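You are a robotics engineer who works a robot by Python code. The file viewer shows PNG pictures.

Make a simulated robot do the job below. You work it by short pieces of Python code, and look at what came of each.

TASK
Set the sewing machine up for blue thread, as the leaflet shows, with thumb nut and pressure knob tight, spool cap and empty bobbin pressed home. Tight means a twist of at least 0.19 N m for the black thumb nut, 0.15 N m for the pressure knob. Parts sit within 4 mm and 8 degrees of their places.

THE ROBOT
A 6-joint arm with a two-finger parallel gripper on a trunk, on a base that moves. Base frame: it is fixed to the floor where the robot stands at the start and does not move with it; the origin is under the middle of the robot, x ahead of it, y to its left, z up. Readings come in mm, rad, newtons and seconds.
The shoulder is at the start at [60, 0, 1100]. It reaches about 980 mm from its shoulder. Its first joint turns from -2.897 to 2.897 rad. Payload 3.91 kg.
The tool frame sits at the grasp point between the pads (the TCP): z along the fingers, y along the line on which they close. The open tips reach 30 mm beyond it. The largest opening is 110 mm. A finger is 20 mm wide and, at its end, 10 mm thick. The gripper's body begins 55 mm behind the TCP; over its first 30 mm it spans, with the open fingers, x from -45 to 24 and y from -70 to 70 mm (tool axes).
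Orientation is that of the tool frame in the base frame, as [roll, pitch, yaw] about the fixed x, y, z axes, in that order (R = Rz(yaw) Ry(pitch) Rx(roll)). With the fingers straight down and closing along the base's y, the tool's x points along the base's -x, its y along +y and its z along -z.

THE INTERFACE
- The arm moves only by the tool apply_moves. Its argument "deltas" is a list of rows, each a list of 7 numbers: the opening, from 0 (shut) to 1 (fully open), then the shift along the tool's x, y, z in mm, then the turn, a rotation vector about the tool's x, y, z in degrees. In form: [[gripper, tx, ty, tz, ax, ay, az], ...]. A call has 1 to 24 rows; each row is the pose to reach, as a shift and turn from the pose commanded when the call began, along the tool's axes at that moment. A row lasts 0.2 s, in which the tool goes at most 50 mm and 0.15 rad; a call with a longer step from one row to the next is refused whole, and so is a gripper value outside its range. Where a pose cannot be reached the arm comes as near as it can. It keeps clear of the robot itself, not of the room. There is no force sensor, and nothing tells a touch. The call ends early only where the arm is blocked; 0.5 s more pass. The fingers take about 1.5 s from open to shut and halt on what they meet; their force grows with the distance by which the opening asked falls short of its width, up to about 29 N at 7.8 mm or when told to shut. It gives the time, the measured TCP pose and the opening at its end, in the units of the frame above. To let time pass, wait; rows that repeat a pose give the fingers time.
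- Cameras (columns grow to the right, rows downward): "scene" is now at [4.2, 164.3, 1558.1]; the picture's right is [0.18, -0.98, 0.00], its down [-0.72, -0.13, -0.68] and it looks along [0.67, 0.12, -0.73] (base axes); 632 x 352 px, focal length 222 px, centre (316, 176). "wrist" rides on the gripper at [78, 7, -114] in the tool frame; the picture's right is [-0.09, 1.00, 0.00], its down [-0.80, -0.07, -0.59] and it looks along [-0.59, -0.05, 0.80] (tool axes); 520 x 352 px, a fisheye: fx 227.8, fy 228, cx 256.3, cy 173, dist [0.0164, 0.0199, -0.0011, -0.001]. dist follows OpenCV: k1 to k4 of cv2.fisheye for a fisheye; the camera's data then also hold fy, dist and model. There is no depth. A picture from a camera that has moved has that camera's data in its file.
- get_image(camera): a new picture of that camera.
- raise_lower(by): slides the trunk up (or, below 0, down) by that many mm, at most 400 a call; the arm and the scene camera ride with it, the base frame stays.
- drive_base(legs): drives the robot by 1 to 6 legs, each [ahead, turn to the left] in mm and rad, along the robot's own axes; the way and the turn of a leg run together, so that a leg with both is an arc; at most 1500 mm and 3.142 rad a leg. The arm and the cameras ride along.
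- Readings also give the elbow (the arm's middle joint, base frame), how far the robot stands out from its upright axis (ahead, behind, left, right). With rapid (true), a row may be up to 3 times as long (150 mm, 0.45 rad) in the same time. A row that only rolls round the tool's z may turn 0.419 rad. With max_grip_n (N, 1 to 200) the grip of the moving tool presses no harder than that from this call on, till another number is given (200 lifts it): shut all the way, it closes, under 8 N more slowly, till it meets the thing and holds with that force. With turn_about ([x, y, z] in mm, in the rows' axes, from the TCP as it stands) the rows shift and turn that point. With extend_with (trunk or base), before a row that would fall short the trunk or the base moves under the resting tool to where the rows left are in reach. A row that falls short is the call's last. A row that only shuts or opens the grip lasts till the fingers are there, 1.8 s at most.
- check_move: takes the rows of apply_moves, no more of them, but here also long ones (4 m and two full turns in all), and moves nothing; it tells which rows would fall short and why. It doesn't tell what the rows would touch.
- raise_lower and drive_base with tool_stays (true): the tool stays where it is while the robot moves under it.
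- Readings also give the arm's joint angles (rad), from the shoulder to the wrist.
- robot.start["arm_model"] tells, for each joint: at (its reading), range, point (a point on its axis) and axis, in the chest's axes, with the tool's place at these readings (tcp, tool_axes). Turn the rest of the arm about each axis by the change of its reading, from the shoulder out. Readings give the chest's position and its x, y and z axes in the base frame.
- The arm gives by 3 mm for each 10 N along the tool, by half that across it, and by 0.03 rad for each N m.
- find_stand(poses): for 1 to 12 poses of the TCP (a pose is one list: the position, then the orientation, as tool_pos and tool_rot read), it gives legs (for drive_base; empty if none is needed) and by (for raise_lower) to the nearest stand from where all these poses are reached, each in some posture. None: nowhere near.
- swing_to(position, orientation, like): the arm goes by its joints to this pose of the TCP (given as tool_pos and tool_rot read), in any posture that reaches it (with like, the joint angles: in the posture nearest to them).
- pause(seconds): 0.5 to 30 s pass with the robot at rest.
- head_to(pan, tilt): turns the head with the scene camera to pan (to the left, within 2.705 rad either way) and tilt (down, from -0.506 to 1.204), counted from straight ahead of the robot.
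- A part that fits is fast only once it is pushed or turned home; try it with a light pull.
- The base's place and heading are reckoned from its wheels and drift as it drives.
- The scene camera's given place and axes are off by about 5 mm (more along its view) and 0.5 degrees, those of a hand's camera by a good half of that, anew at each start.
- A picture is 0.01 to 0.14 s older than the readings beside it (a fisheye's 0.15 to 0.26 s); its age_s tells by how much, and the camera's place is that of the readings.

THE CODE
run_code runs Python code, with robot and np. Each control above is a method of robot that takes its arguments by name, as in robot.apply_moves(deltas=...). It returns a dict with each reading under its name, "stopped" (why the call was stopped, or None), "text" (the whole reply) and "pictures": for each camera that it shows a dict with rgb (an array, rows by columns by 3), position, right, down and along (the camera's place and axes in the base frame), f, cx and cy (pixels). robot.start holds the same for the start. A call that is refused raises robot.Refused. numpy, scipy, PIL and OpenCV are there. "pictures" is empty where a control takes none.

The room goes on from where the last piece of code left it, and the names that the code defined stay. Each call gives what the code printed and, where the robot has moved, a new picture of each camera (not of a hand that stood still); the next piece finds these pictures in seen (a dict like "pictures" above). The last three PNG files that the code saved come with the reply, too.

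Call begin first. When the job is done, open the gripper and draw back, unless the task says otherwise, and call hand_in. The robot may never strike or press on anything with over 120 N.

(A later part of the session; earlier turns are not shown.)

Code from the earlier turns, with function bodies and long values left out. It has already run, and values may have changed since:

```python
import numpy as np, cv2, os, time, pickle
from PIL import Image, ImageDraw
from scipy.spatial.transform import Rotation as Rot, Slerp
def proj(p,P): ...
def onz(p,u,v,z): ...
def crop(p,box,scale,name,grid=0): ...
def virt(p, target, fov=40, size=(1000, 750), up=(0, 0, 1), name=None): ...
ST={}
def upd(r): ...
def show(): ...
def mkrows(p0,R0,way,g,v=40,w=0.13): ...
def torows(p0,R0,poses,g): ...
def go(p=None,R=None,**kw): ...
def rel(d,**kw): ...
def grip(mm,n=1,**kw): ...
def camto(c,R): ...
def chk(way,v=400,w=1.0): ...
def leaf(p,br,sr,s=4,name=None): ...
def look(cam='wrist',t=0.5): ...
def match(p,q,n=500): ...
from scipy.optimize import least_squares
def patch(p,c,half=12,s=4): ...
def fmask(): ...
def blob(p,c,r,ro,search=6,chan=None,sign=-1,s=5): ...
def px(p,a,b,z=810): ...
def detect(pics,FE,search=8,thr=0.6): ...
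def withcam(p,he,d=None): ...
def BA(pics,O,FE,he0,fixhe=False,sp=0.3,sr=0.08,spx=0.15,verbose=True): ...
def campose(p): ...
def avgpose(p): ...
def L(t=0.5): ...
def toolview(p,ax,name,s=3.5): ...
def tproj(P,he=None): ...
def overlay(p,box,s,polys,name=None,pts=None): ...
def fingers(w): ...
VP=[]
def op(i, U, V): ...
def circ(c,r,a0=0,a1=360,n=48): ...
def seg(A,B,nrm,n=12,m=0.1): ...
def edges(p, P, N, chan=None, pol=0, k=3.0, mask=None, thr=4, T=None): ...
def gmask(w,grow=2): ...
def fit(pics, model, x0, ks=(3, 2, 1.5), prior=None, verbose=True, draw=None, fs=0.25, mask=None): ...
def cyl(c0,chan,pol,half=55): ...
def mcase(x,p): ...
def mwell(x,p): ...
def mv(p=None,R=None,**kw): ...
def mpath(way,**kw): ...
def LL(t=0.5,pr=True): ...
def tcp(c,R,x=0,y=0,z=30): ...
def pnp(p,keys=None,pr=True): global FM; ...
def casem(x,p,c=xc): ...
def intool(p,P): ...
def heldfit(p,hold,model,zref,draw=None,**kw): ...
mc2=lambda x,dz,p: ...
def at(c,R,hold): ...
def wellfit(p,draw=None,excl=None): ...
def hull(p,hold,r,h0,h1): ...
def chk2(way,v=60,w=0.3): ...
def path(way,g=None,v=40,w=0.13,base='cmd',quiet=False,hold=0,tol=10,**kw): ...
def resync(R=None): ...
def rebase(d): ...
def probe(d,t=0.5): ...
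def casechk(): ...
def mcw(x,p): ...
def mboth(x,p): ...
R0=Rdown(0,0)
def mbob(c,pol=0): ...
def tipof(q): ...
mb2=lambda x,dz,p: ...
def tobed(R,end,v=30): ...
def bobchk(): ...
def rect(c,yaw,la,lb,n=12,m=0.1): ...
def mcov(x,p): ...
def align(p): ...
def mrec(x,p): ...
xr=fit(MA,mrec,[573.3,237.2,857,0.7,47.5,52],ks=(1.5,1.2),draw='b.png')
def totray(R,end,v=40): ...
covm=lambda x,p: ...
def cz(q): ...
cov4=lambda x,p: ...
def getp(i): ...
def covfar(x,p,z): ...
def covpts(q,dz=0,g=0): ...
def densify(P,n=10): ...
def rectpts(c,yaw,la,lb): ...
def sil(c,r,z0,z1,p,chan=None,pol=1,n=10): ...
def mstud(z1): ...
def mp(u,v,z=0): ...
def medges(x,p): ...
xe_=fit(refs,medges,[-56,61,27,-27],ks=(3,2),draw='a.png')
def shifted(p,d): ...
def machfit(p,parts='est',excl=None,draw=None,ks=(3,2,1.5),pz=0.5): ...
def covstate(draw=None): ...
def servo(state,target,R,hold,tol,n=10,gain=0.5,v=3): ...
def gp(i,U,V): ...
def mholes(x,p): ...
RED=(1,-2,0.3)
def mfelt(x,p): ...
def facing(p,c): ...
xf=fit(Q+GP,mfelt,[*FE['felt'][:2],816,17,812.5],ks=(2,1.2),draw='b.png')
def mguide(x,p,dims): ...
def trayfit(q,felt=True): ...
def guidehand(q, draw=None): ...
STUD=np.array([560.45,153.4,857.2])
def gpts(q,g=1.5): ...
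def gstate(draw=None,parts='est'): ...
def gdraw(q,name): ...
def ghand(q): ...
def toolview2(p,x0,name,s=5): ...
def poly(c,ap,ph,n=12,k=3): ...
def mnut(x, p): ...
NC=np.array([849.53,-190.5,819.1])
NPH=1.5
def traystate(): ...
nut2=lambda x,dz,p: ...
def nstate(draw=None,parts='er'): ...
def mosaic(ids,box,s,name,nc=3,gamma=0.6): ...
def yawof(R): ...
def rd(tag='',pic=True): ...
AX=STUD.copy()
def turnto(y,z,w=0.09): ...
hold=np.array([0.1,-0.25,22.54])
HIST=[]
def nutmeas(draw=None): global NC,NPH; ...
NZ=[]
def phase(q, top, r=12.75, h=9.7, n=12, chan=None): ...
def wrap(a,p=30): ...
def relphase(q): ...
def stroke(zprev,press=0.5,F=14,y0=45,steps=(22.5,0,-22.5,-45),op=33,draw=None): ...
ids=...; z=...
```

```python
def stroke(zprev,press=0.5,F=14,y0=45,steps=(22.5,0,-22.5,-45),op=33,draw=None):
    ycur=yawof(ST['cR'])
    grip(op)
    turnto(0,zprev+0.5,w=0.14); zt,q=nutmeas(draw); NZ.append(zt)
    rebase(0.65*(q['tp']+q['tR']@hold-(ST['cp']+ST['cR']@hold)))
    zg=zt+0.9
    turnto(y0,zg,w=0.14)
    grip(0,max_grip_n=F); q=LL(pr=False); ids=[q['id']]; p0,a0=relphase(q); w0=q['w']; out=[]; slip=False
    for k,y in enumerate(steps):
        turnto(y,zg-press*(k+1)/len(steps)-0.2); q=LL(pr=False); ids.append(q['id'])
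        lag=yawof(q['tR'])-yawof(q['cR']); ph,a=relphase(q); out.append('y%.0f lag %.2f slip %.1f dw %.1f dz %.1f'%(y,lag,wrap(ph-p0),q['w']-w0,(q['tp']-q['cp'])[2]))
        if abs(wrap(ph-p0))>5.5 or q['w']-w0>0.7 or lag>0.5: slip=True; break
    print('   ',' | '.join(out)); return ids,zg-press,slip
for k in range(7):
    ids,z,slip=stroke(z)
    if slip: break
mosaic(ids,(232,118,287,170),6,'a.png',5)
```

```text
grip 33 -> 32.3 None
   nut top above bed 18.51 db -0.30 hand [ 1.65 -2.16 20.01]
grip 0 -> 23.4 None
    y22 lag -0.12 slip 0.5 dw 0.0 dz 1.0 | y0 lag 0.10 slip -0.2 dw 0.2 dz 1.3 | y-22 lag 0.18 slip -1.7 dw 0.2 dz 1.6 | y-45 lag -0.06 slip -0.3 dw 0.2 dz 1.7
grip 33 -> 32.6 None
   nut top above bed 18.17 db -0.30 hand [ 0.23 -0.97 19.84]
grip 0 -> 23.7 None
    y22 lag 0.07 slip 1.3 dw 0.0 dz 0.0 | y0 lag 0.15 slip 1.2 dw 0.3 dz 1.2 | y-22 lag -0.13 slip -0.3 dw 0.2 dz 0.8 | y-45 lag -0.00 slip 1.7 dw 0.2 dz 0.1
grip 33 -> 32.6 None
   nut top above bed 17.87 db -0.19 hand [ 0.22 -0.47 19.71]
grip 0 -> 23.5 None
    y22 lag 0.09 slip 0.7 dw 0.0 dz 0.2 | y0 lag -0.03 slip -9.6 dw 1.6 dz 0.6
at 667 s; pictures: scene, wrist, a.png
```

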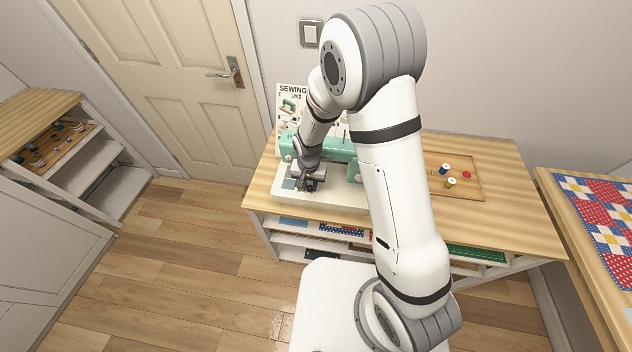

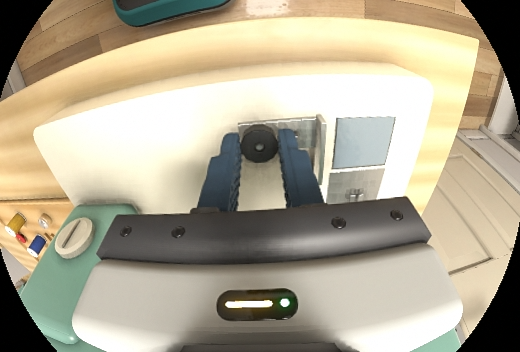

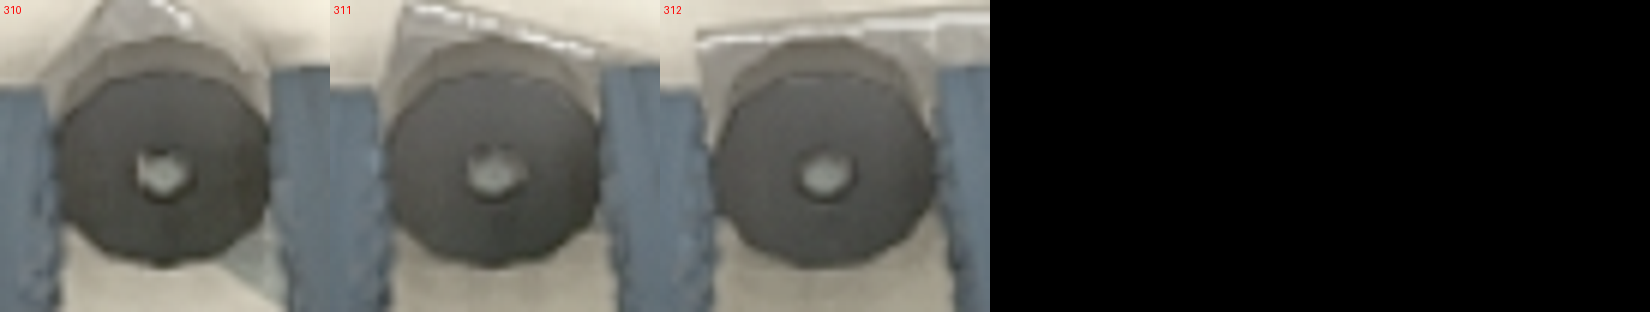

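```python
def yawpic(q):
    # hand yaw from the bed's edges in the picture
    ex=np.vstack([circ(STUD+[0,0,z],15)[0] for z in(5,26)]); M=gmask(q['w']).copy()
    def m(x,p):
        Rz=Rot.from_euler('z',-x[3],degrees=True).as_matrix(); o=p['tp']
        return [((c[0]-x[:3]-o)@Rz.T+o,c[1]@Rz.T)+tuple(c[2:]) for c in medges(xe_,p)+mrec(xr,p)]
    x=fit([q],m,[0,0,0,0],ks=(3,1.5),prior=[1,1,.3,.3],mask=M,verbose=False); return yawof(q['tR'])+x[3]
def tl(tag):
    q=LL(pr=False); yc=yawof(q['cR']); ph,a=phase(q,q['tp']+q['tR']@hold)
    print(tag,'cmd %.1f'%yc,'lag read %.2f'%(yawof(q['tR'])-yc),'pic %.2f'%(yawpic(q)-yc),'q7 %.4f'%ST['q'][6],'nut phase %.1f'%ph,'w',q['w']); return q
tl('now '); grip(33); tl('open')
z=17.8+0.4
turnto(24,z); turnto(22,z); tl('free'); turnto(20.4,z); tl('free')
grip(0,max_grip_n=16); tl('shut')
for y in (19.4,18.4,17.4,16.4,15.4,14.4,13.4):
    turnto(y,z); tl('turn')
grip(33); tl('open')
```

```text
now  cmd -0.0 lag read -0.03 pic 0.01 q7 0.6390 nut phase 14.6 w 25.1
grip 33 -> 33.3 None
open cmd -0.0 lag read -0.03 pic 0.01 q7 0.6390 nut phase 13.7 w 33.3
free cmd 22.0 lag read -0.18 pic -0.13 q7 0.2570 nut phase 14.9 w 33.3
free cmd 20.4 lag read -0.06 pic -0.06 q7 0.2830 nut phase -11.8 w 33.3
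grip 0 -> 23.4 None
shut cmd 20.4 lag read -0.05 pic 0.05 q7 0.2880 nut phase -14.8 w 23.4
turn cmd 19.4 lag read 0.34 pic 0.35 q7 0.3090 nut phase -13.5 w 23.4
turn cmd 18.4 lag read 0.15 pic 0.27 q7 0.3350 nut phase 15.0 w 23.4
turn cmd 17.4 lag read -0.03 pic 0.04 q7 0.3470 nut phase -14.2 w 23.4
turn cmd 16.4 lag read 0.19 pic 0.29 q7 0.3670 nut phase -14.4 w 23.4
turn cmd 15.4 lag read -0.07 pic 0.09 q7 0.3870 nut phase 12.5 w 23.5
turn cmd 14.4 lag read 0.09 pic 0.23 q7 0.3980 nut phase 12.4 w 23.6
turn cmd 13.4 lag read 0.30 pic 0.39 q7 0.4170 nut phase 11.9 w 24.1
grip 33 -> 32.7 None
open cmd 13.4 lag read -0.19 pic -0.23 q7 0.4260 nut phase 10.5 w 32.7
at 681 s; pictures: scene, wrist
```

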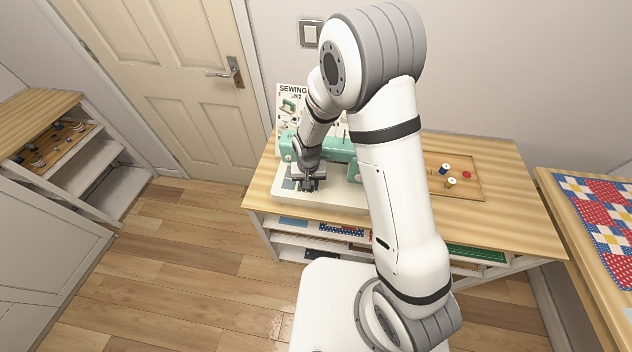

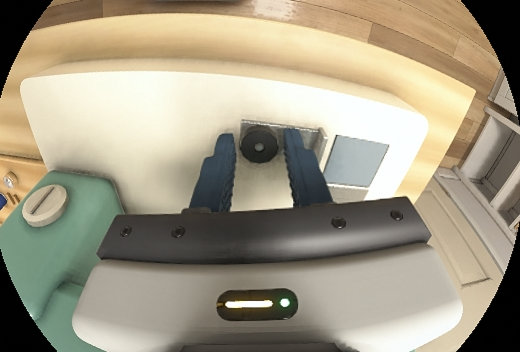

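```python
turnto(19,z); turnto(17,z); tl('free')
grip(0,max_grip_n=22); q=tl('shut'); w0=q['w']
for y in np.arange(16,4,-1.0):
    turnto(y,z); q=tl('turn')
    if q['w']-w0>=0.6 or yawof(q['tR'])-y>0.7: break
grip(33); tl('open')
```

```text
free cmd 17.0 lag read 0.11 pic 0.12 q7 0.3560 nut phase 11.3 w 32.7
grip 0 -> 23.1 None
shut cmd 17.0 lag read 0.12 pic 0.16 q7 0.3560 nut phase 12.1 w 23.1
turn cmd 16.0 lag read 0.31 pic 0.45 q7 0.3670 nut phase 11.8 w 23.1
turn cmd 15.0 lag read 0.26 pic 0.34 q7 0.3750 nut phase 10.8 w 23.1
turn cmd 14.0 lag read 0.19 pic 0.28 q7 0.3960 nut phase 10.0 w 23.1
turn cmd 13.0 lag read 0.32 pic 0.35 q7 0.4100 nut phase 9.0 w 23.1
turn cmd 12.0 lag read 0.21 pic 0.36 q7 0.4240 nut phase 8.0 w 23.1
turn cmd 11.0 lag read 0.16 pic 0.17 q7 0.4450 nut phase 6.3 w 23.1
turn cmd 10.0 lag read 0.31 pic 0.38 q7 0.4570 nut phase 5.8 w 23.1
turn cmd 9.0 lag read 0.17 pic 0.24 q7 0.4830 nut phase 3.5 w 23.1
turn cmd 8.0 lag read 0.09 pic 0.18 q7 0.5110 nut phase 2.5 w 23.1
turn cmd 7.0 lag read 0.18 pic 0.32 q7 0.5320 nut phase 0.4 w 23.1
turn cmd 6.0 lag read 0.08 pic 0.22 q7 0.5550 nut phase -2.1 w 23.1
turn cmd 5.0 lag read 0.16 pic 0.40 q7 0.5600 nut phase -4.2 w 23.1
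grip 33 -> 33.6 None
open cmd 5.0 lag read -0.32 pic -0.26 q7 0.5710 nut phase -1.5 w 33.6
at 697 s; pictures: scene, wrist
```

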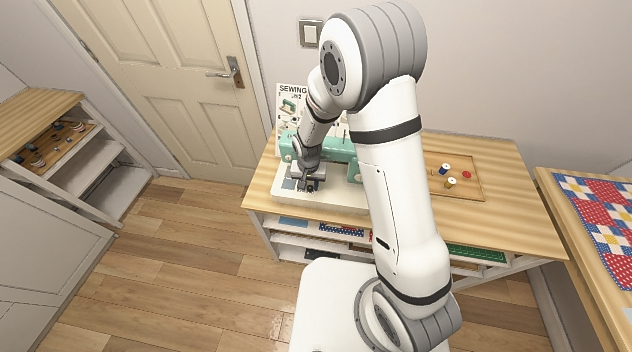

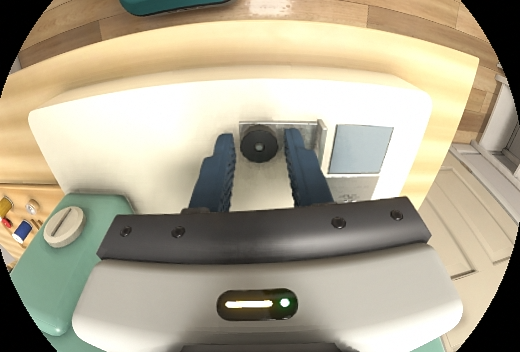

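```python
turnto(44,z,w=0.14); turnto(50,z); turnto(49,z) if False else None
print(ST['cp'])
grip(0,max_grip_n=24); q=LL(pr=False); w0=q['w']; p0,_=relphase(q); print('shut',w0,p0,yawof(q['tR'])-50)
for y in np.arange(46,0,-4.0):
    turnto(y,z); q=LL(pr=False); ph,_=relphase(q); print('y',y,'lag %.2f'%(yawof(q['tR'])-y),'slip %.1f'%wrap(ph-p0),'w',q['w'],'q7',ST['q'][6])
    if q['w']-w0>=0.6: break
grip(33); q=LL(pr=False); print('open lag %.2f'%(yawof(q['tR'])-y),'q7',ST['q'][6])
```

```text
[560.32 153.64 897.94]
grip 0 -> 23.6 None
shut 23.6 10.606698977603955 -0.12502863292195343
y 46.0 lag 0.24 slip 1.6 w 23.6 q7 -0.161
y 42.0 lag 0.19 slip 1.1 w 23.6 q7 -0.091
y 38.0 lag 0.32 slip 1.4 w 23.6 q7 -0.024
y 34.0 lag 0.14 slip 4.8 w 23.6 q7 0.049
y 30.0 lag 0.37 slip 1.9 w 23.6 q7 0.112
y 26.0 lag 0.32 slip 0.9 w 23.6 q7 0.185
y 22.0 lag 0.26 slip -1.2 w 23.6 q7 0.251
y 18.0 lag 0.27 slip 0.4 w 23.6 q7 0.323
y 14.0 lag 0.14 slip 0.5 w 23.6 q7 0.393
y 10.0 lag 0.18 slip 0.5 w 23.6 q7 0.464
y 6.0 lag 0.19 slip -0.0 w 23.4 q7 0.536
y 2.0 lag 0.44 slip 3.2 w 23.8 q7 0.606
grip 33 -> 33.0 None
open lag -0.21 q7 0.616
at 716 s; pictures: scene, wrist
```

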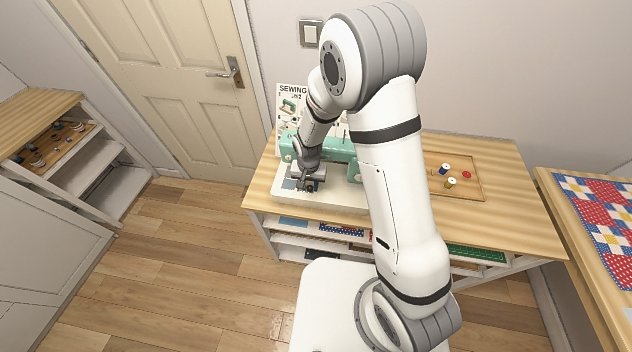

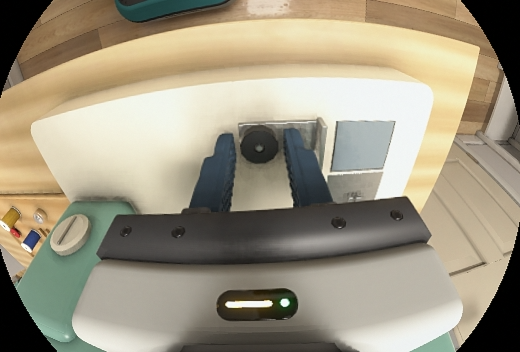

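```python
turnto(0,z+0.5); zt,q=nutmeas(); rebase(0.65*(q['tp']+q['tR']@hold-(ST['cp']+ST['cR']@hold))); z=zt+0.4
turnto(5,z); q=tl('free')
grip(0,max_grip_n=24); q=tl('shut'); w0=q['w']
for y in np.arange(3,-26,-2.0):
    turnto(y,z); q=tl('turn')
    if q['w']-w0>=0.7: break
grip(33); q=tl('open')
```

```text
nut top above bed 18.06 db -0.29 hand [-1.1  -0.25 19.2 ]
free cmd 5.0 lag read -0.10 pic -0.02 q7 0.5600 nut phase -14.9 w 33.0
grip 0 -> 23.6 None
shut cmd 5.0 lag read 0.10 pic 0.00 q7 0.5590 nut phase -14.7 w 23.6
turn cmd 3.0 lag read 0.41 pic 0.55 q7 0.5950 nut phase 14.7 w 23.7
turn cmd 1.0 lag read 0.15 pic 0.37 q7 0.6340 nut phase 13.9 w 23.8
turn cmd -1.0 lag read 0.43 pic 0.56 q7 0.6610 nut phase 13.3 w 24.0
turn cmd -3.0 lag read 0.11 pic 0.27 q7 0.7070 nut phase 13.0 w 23.8
turn cmd -5.0 lag read 0.04 pic 0.40 q7 0.7300 nut phase 12.0 w 24.1
turn cmd -7.0 lag read 0.34 pic 0.50 q7 0.7590 nut phase 10.8 w 24.3
turn cmd -9.0 lag read 0.14 pic 0.26 q7 0.7990 nut phase 10.9 w 24.4
grip 33 -> 32.9 None
open cmd -9.0 lag read 0.05 pic 0.17 q7 0.8010 nut phase 7.2 w 32.9
at 727 s; pictures: scene, wrist
```

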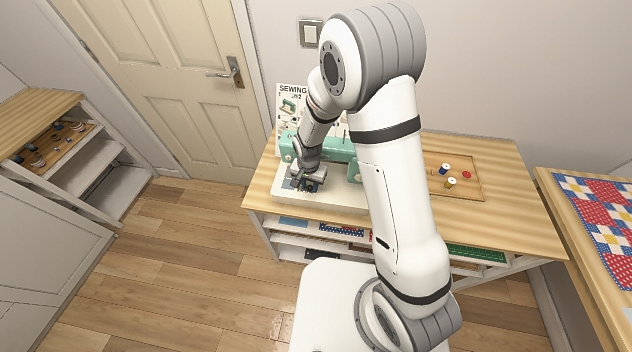

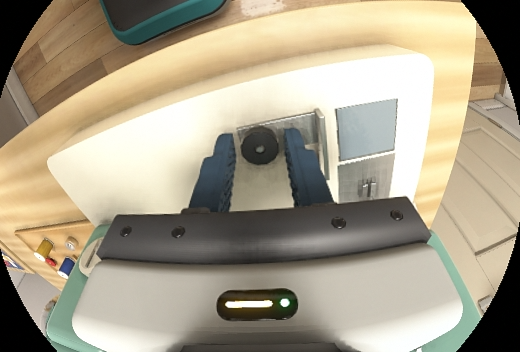

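```python
turnto(44,z,w=0.14)
grip(0,max_grip_n=200); q=LL(pr=False); w0=q['w']; p0,_=relphase(q); print('shut',w0,p0,yawof(q['tR'])-44)
for y in np.arange(39,-40,-5.0):
    turnto(y,z); q=LL(pr=False); ph,_=relphase(q); print('y',y,'lag %.2f'%(yawof(q['tR'])-y),'slip %.1f'%wrap(ph-p0),'w',q['w'],'q7',ST['q'][6])
    if q['w']-w0>=0.8: break
grip(34); q=LL(pr=False); print('open lag %.2f'%(yawof(q['tR'])-y),'q7',ST['q'][6])
turnto(0,z+0.5); zt,q=nutmeas()
rel([-10,0,30],v=10,quiet=True); grip(60); q=LL(); crop(q,(170,40,400,200),6,'a.png')
```

```text
grip 0 -> 23.3 None
shut 23.3 -6.342678508104214 0.10006283631158652
y 39.0 lag 0.20 slip 0.8 w 23.4 q7 -0.049
y 34.0 lag 0.09 slip 0.7 w 23.4 q7 0.044
y 29.0 lag 0.16 slip 3.9 w 23.8 q7 0.127
y 24.0 lag 0.47 slip 8.9 w 24.3 q7 0.208
grip 34 -> 34.2 None
open lag -0.10 q7 0.237
   nut top above bed 18.26 db -0.47 hand [ 1.23 -0.51 18.56]
grip 60 -> 60.4 None
#373 cmd [550.55 153.65 928.7 ] tip [550.11 154.83 899.32] meas-cmd [-0.48  1.18  0.62] [ 0.01 -0.08 -0.05] w 60.4 q [-0.003, 0.508, 0.661]
at 740 s; pictures: scene, wrist, a.png
```

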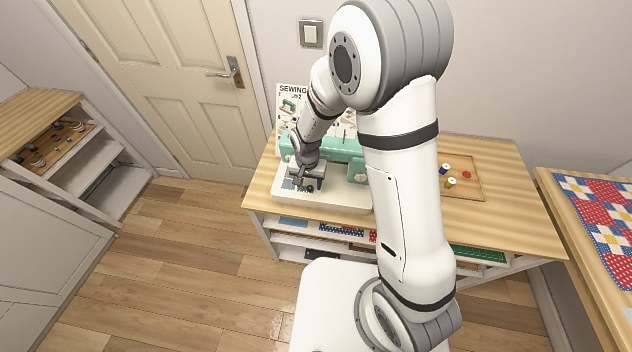

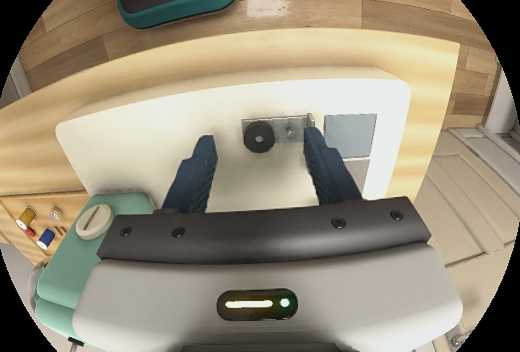

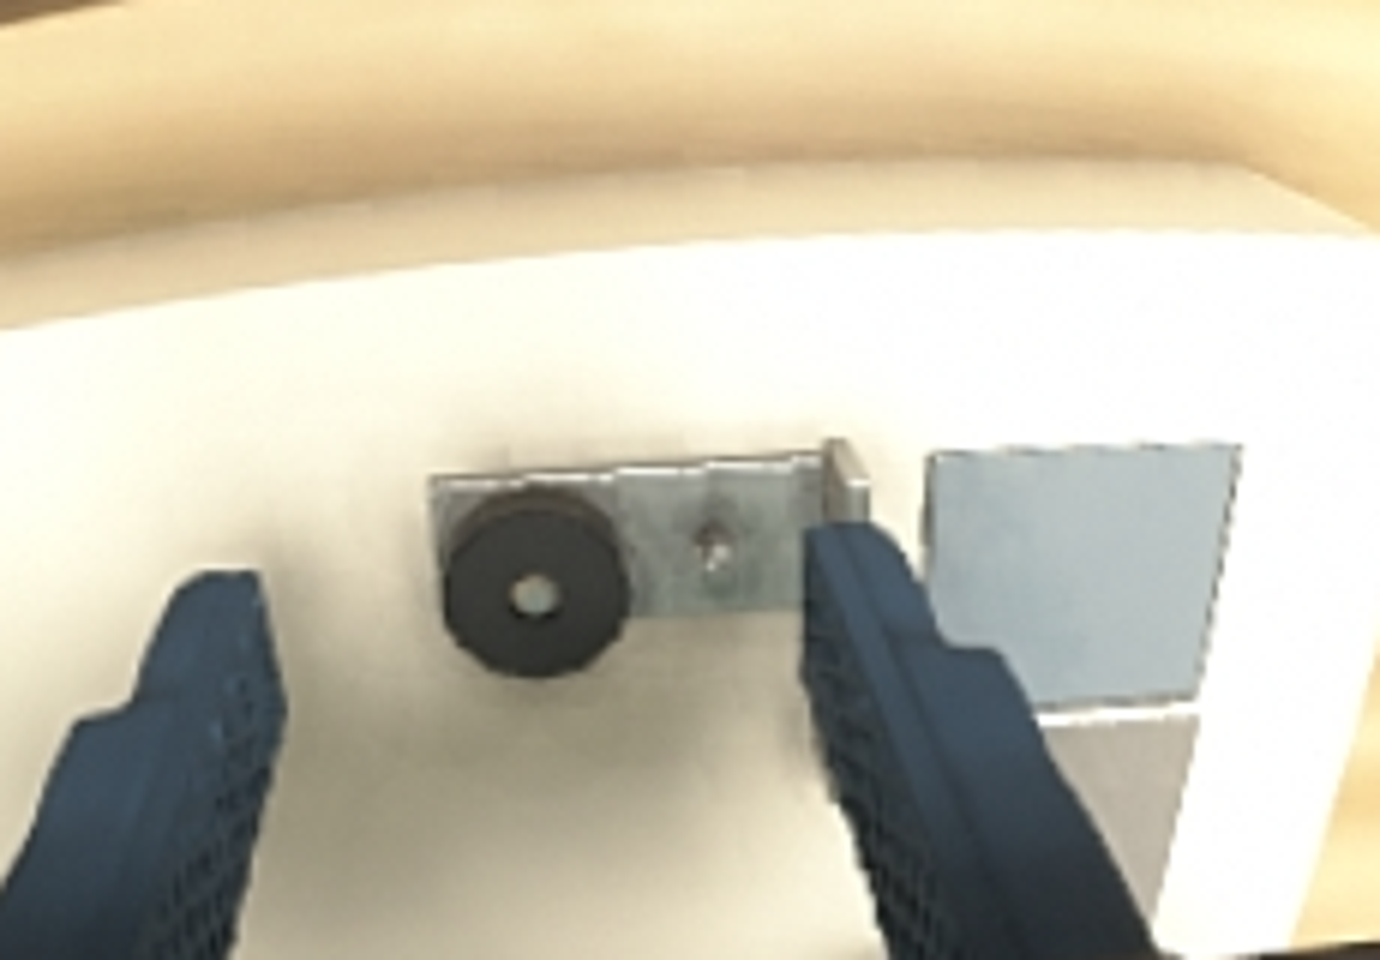

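```python
GREEN=(-1,1,0)
def mpin(x,p,z0=1035,z1=1077): return sil(x,x[2],z0,z1,p,None,1,16)
def mwind(x,p):
    f=facing(p,x); return [(*circ([x[0],x[1],x[2]],x[4],f+100,f+150,6),None,1),(*circ([x[0],x[1],x[2]],x[4],f+210,f+260,6),None,1),(*circ([x[0],x[1],x[3]],x[4],f-80,f+80,20),None,1)]
def mtop(x,p):
    i=[k for k,v in enumerate(VP) if v is p][0]; d=x[8+3*i:11+3*i]
    return [(c[0]-d,)+tuple(c[1:]) for c in mpin(x[:3],p)+mwind(x[3:8],p)]
xt=fit(VP,mtop,[657,57.8,2.5,657.9,-22.4,1025,1021.5,8]+[0]*18,ks=(2.5,1.5,1.2),prior=[9]*8+[0.25]*18,draw='a.png')
PIN=xt[:3]; WIN=xt[3:8]
VA=[shifted(p,xt[8+3*i:11+3*i]) for i,p in enumerate(VP)]
fit(VA,lambda x,p:mpin(x,p),PIN,ks=(1.5,1.2),draw='b.png')
Is=[virt(p,[657.9,-22.4,1029],9,(400,400))['rgb'] for p in VA]+[virt(p,[657,57.8,1078],9,(400,400))['rgb'] for p in VA]
Image.fromarray(np.vstack([np.hstack(Is[i:i+4]) for i in range(0,12,4)])).save('c.png')
```

```text
fit [ 657.09   57.94    2.52  658.04  -22.48 1025.73 1021.46    7.71    0.69   -0.16   -0.19    1.04    0.62    0.18   -0.06    0.04   -0.11    0.19
   -0.09   -0.01   -0.55    0.12    0.37   -0.22   -0.07   -0.05] n 398 mad 0.075
fit [657.09  57.94   2.52] n 180 mad 0.102
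at 740 s; pictures: a.png, b.png, c.png
```

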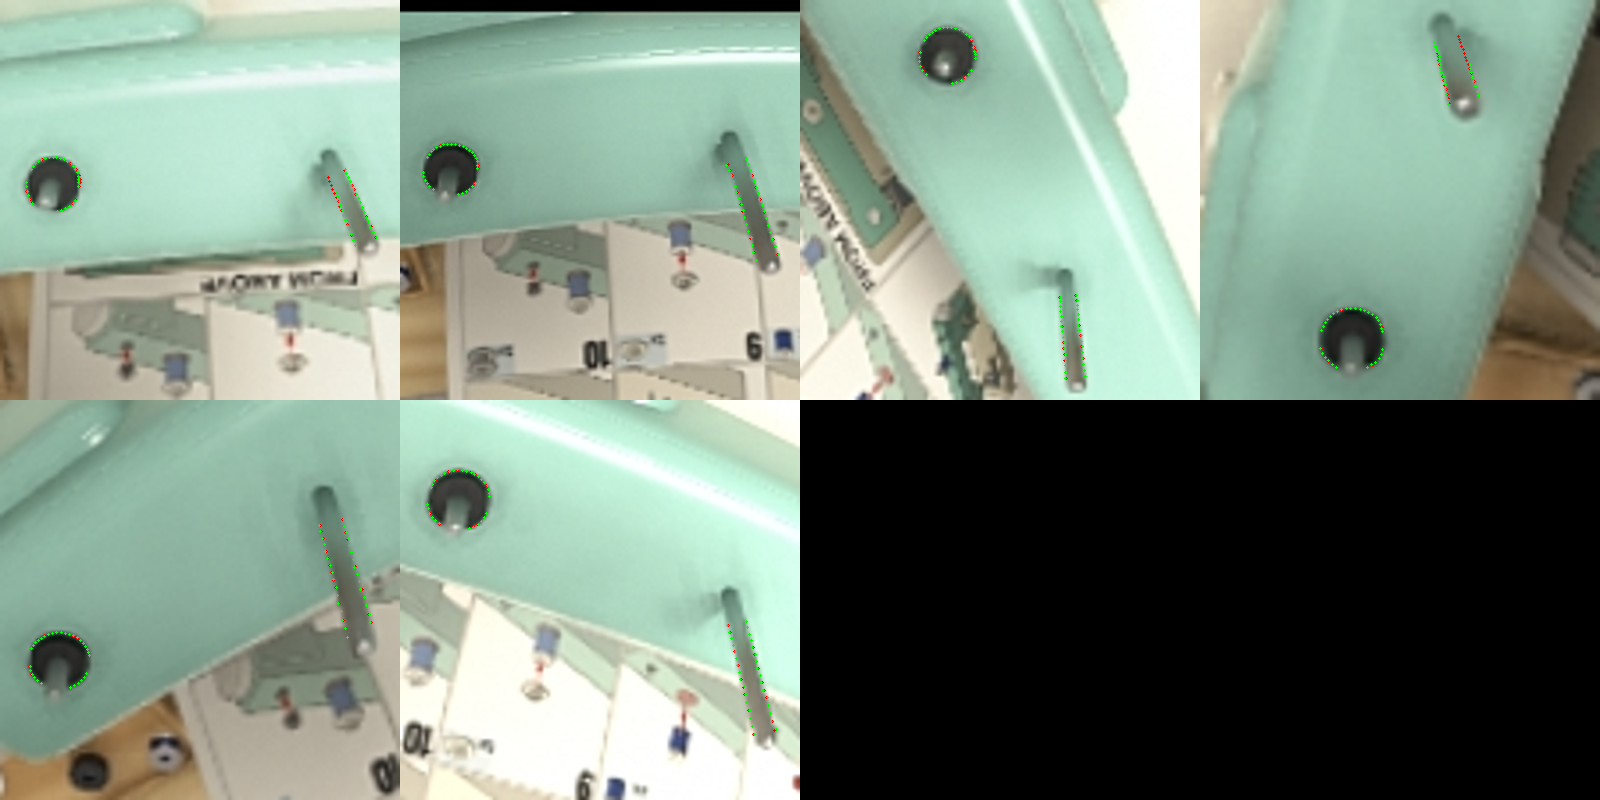

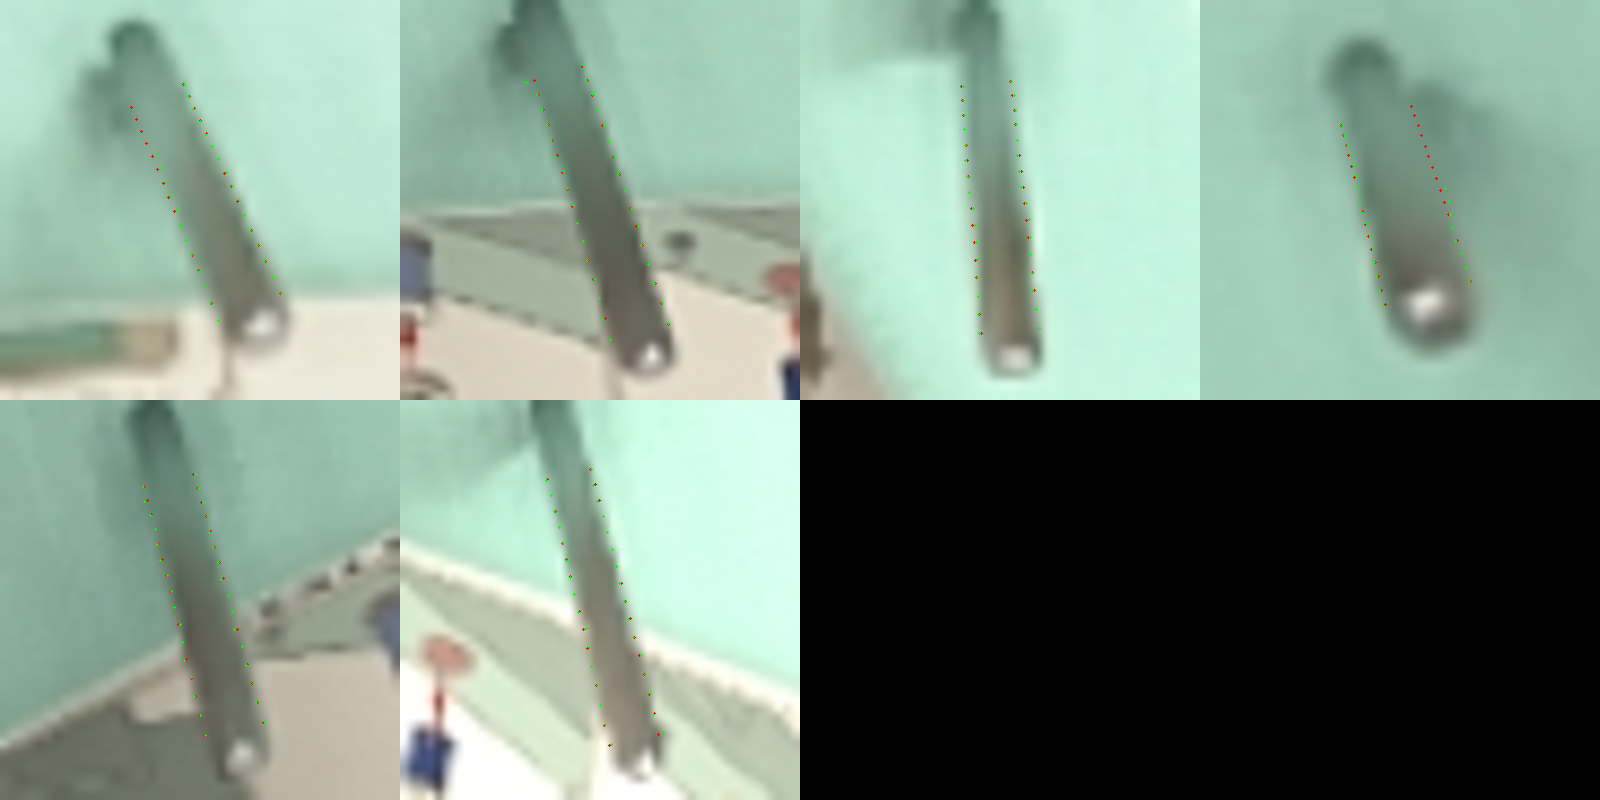

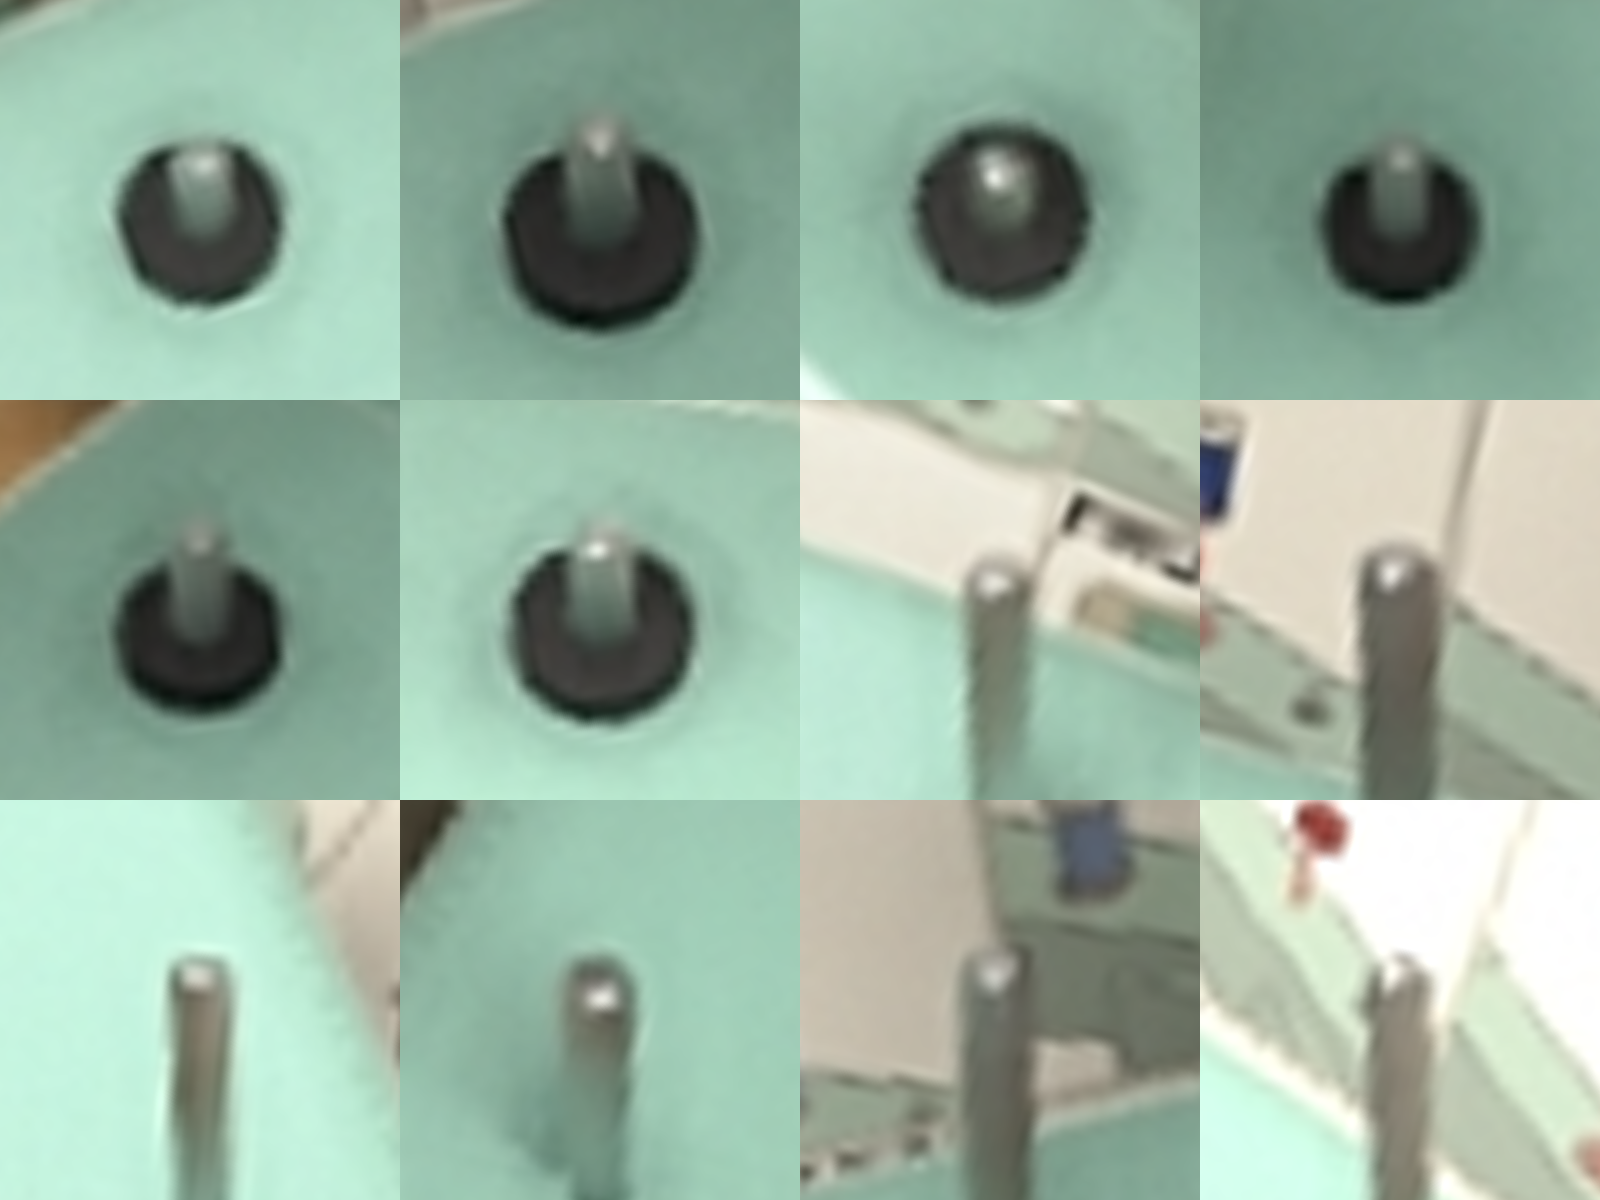

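```python
FC=np.array([xf[0],xf[1],xf[2]])
totray(R0,tcp(FC+[0,0,35],R0)); grip(45)
TRAYK=['bs','ys','felt','cap','eb']
def traystate():
    q=pnp(LL(pr=False),pr=False); c=q['tp']+q['tR']@hold; print('#%d'%q['id'],'pt',c,'true-cmd',q['tp']-q['cp'],'rot',Rot.from_matrix(q['tR']@q['cR'].T).as_rotvec(degrees=True)); return q,c
hold=np.array([0,0,30.])
q,c=traystate(); ST['cR']=Rot.from_rotvec(0.7*Rot.from_matrix(q['tR']@q['cR'].T).as_rotvec()).as_matrix()@ST['cR']; rebase(0.7*(q['tp']-q['cp']))
q,c=servo(traystate,FC+[0,0,8],R0,hold,np.array([1,1,1.]),n=3,v=8)
q,c=servo(traystate,FC+[0,0,-4.5],R0,hold,np.array([.7,.5,.7]),n=8,v=3)
crop(q,(190,90,330,190),8,'a.png')
```

```text
grip 45 -> 45.3 None
#374 pt [ 773.56 -452.87  849.22] true-cmd [-0.31  0.42 -1.71] rot [-0.05 -0.12 -0.13]
#375 pt [ 772.63 -453.42  825.41] true-cmd [-1.21 -0.14  1.48] rot [-0.04 -0.07 -0.12]
#376 pt [ 773.74 -453.24  825.16] true-cmd [-0.11  0.04  1.23] rot [-0.02 -0.08 -0.13]
#377 pt [ 773.91 -453.28  824.87] true-cmd [0.07 0.   0.95] rot [-0.03 -0.07 -0.13]
ok
#378 pt [ 773.6  -453.29  812.92] true-cmd [-0.24  0.01  1.49] rot [-0.07 -0.05 -0.13]
#379 pt [ 773.81 -453.32  811.7 ] true-cmd [-0.01 -0.02  0.27] rot [-0.06 -0.04 -0.11]
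ok
at 754 s; pictures: scene, wrist, a.png
```

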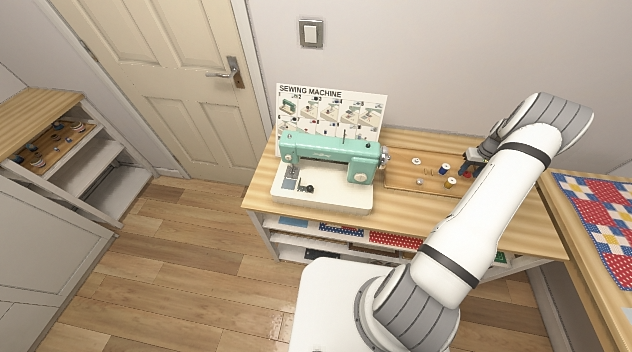

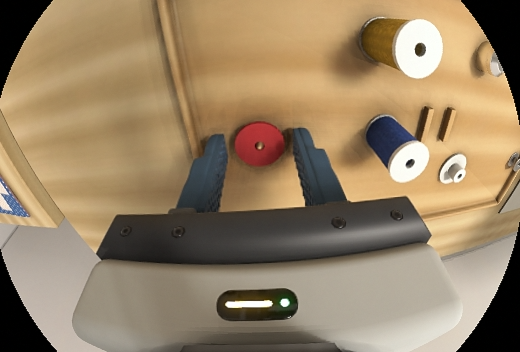

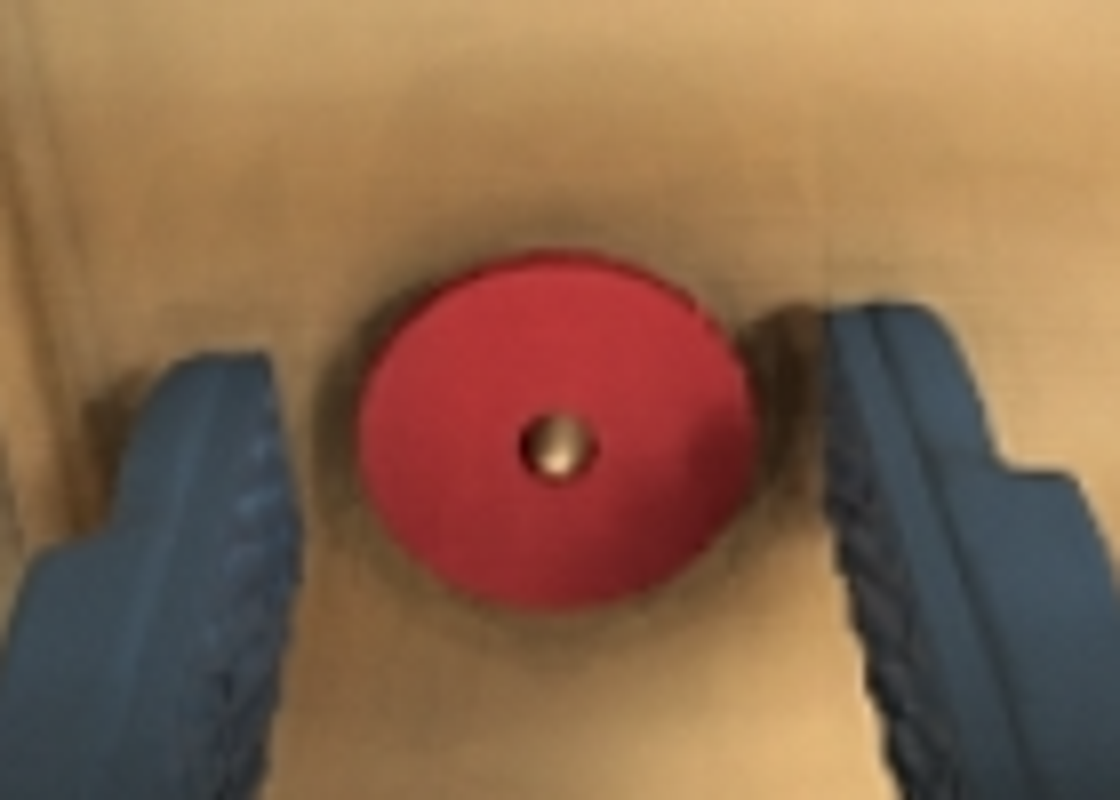

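```python
grip(0,max_grip_n=10); q=pnp(LL(),['bs','ys','cap','eb'])
felt2=lambda x,dz,p: mfelt([x[0],x[1],xf[2]+dz,xf[3],xf[4]+dz],p)
x=fit([q],lambda x,p:felt2(x,0,p),FC[:2],ks=(2,1.2)); hold=intool(q,[*x,xf[2]]); print(hold)
rel([0,0,12],v=2,quiet=True); q=LL(); h=heldfit(q,hold,felt2,xf[2],'a.png',ks=(2,1.2))
c=q['tp']+q['tR']@hold
fit([q],lambda x,p:[(*circ([x[0],x[1],c[2]],x[2],n=24),RED,1)],[c[0],c[1],3.3],ks=(1.5,1.2)); print(c)
crop(q,(190,90,330,190),8,'b.png')
```

```text
grip 0 -> 33.4 None
#380 cmd [ 773.81 -453.26  841.43] tip [ 773.79 -452.82  811.73] meas-cmd [-0.02  0.46  0.3 ] [-0.03  0.01 -0.05] w 33.3 q [0.0, 0.827, -0.548]
   pnp ['bs', 'ys', 'cap'] [ 0.73 -0.6   0.06 -0.02  0.05 -0.06] res 1.2 tip [ 774.5  -453.43  811.79] true-cmd [ 0.72 -0.14  0.36]
fit [ 774.46 -453.8 ] n 28 mad 0.173
[ 0.04 -0.38 25.86]
#381 cmd [ 773.81 -453.26  853.43] tip [ 774.09 -452.72  823.41] meas-cmd [ 0.27  0.55 -0.02] [-0.02 -0.01 -0.08] w 33.3 q [0.0, 0.845, -0.548]
fit [ 774.01 -453.1 ] n 29 mad 0.165
   in tool [ 0.07 -0.38 25.86]
fit [ 773.8  -453.02    2.19] n 24 mad 0.096
[ 774.04 -453.1   827.54]
at 758 s; pictures: scene, wrist, a.png, b.png
```

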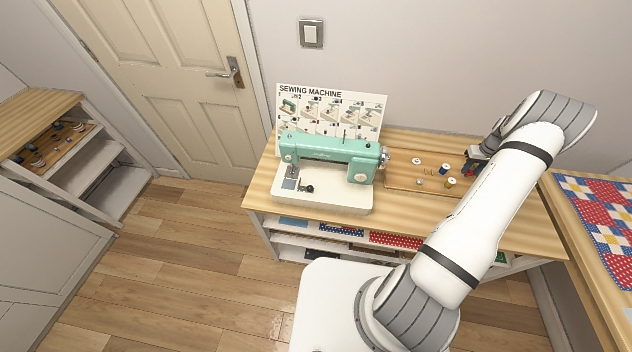

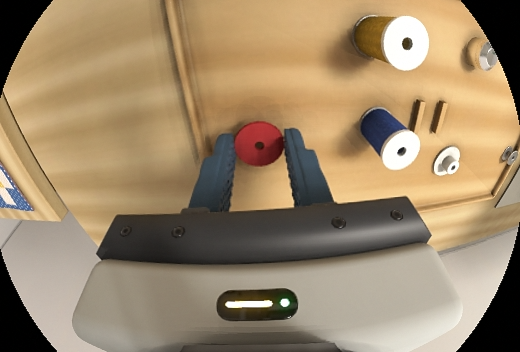

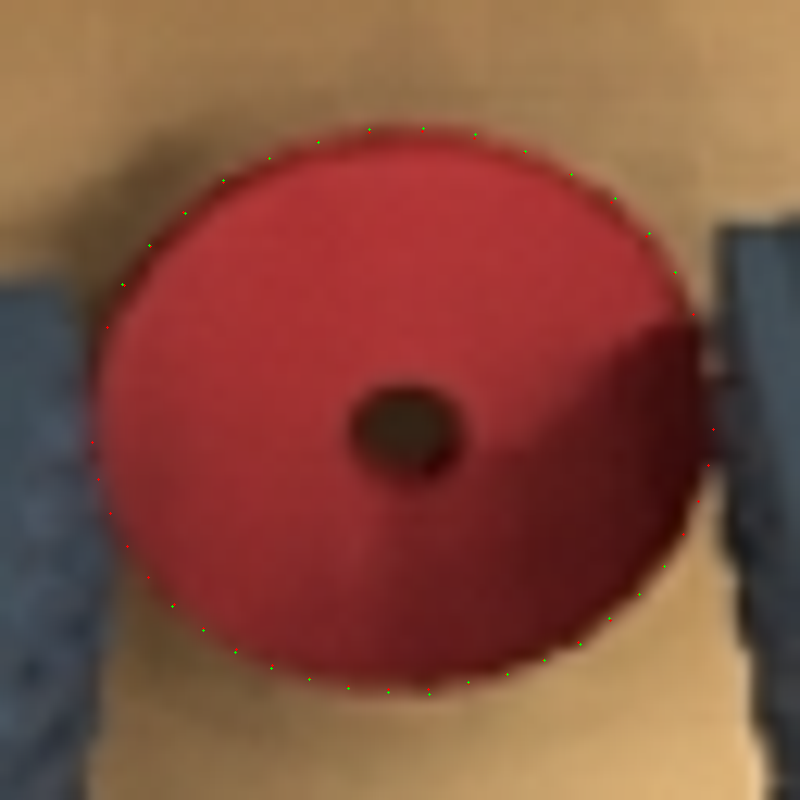

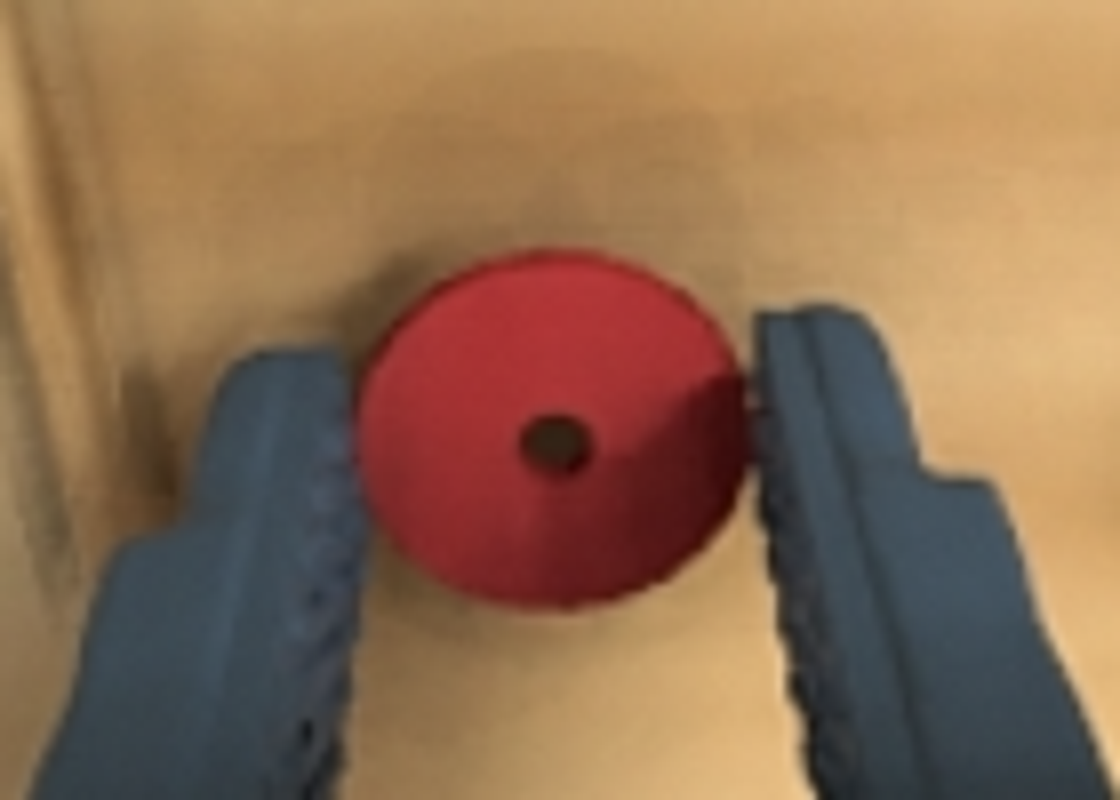

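```python
PX=np.array([PIN[0],PIN[1],0.])
def totop(R,end,v=30,zs=1170):
    p=ST['cp']; mpath([([p[0],p[1],950],ST['cR']),([730,min(p[1],-200),zs],R),([end[0],end[1],zs],R),(end,R)],v=v)
def topfit(p,excl=None,draw=None,pz=0.4,pin=(1024,1077),base=True,extra=None):
    M=gmask(p['w']).copy()
    if excl is not None: cv2.fillConvexPoly(M,cv2.convexHull(proj(p,excl).round().astype(np.int32)),1)
    def m(x,p):
        cs=mwind(WIN,p)
        if pin: cs+=mpin(PIN,p,*pin)
        if extra: cs+=extra(p)
        return [(c[0]-x,)+tuple(c[1:]) for c in cs]
    d=fit([p],m,[0,0,0],ks=(2.5,1.5,1.2),prior=[1,1,pz],mask=M,draw=draw,verbose=False); return shifted(p,d),d
HR=(18.5,1,-4)
def tstate(draw=None):
    q=LL(pr=False); q,d=topfit(q,hull(q,hold,*HR),draw,**TKW); c=q['tp']+q['tR']@hold
    e=Rot.from_matrix(q['tR']@np.diag([-1.,1,-1])).as_euler('ZYX',degrees=True)
    print('#%d'%q['id'],'top-axis',c-PX,'ypr',e,'true-cmd',q['tp']-q['cp'],'d',d,'w',q['w']); return q,c,e
TKW={}
totop(R0,at(PX+[0,0,1105],R0,hold)); q,c,e=tstate('a.png'); heldfit(q,hold,felt2,xf[2],ks=(2,1.2)); rebase(0.6*(q['tp']-q['cp']))
q,c,e=servo(tstate,PX+[0,0,1095],R0,hold,np.array([1,1,1]),n=3,v=5)
q,c,e=servo(tstate,PX+[0,0,1089],R0,hold,np.array([.5,.5,1]),n=6,gain=0.35)
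q,c,e=tstate('b.png')
```

```text
#382 top-axis [   1.52   -2.03 1104.78] ypr [-0.08  0.03 -0.01] true-cmd [ 1.53 -2.02 -0.22] d [0.27 0.25 0.14] w 33.3
fit [658.6   55.97] n 28 mad 0.08
   in tool [ 0.06 -0.32 25.86]
#383 top-axis [   0.17    0.25 1094.99] ypr [-0.11  0.01 -0.02] true-cmd [ 0.17  0.26 -0.01] d [1.43 0.75 0.37] w 33.3
ok
#384 top-axis [   0.09    1.37 1088.86] ypr [-0.06 -0.   -0.02] true-cmd [ 0.09  1.38 -0.14] d [-0.32  0.51 -0.22] w 33.3
#385 top-axis [   0.06    1.35 1088.93] ypr [-0.07 -0.   -0.02] true-cmd [ 0.06  1.36 -0.07] d [-0.39  0.51 -0.15] w 33.3
#386 top-axis [   0.4     0.36 1088.41] ypr [-0.09  0.   -0.02] true-cmd [ 0.4   0.37 -0.59] d [0.71 0.24 0.13] w 33.3
ok
#387 top-axis [   0.38    0.4  1088.51] ypr [-0.09 -0.   -0.02] true-cmd [ 0.38  0.41 -0.49] d [0.68 0.28 0.17] w 33.3
at 770 s; pictures: scene, wrist, a.png, b.png
```

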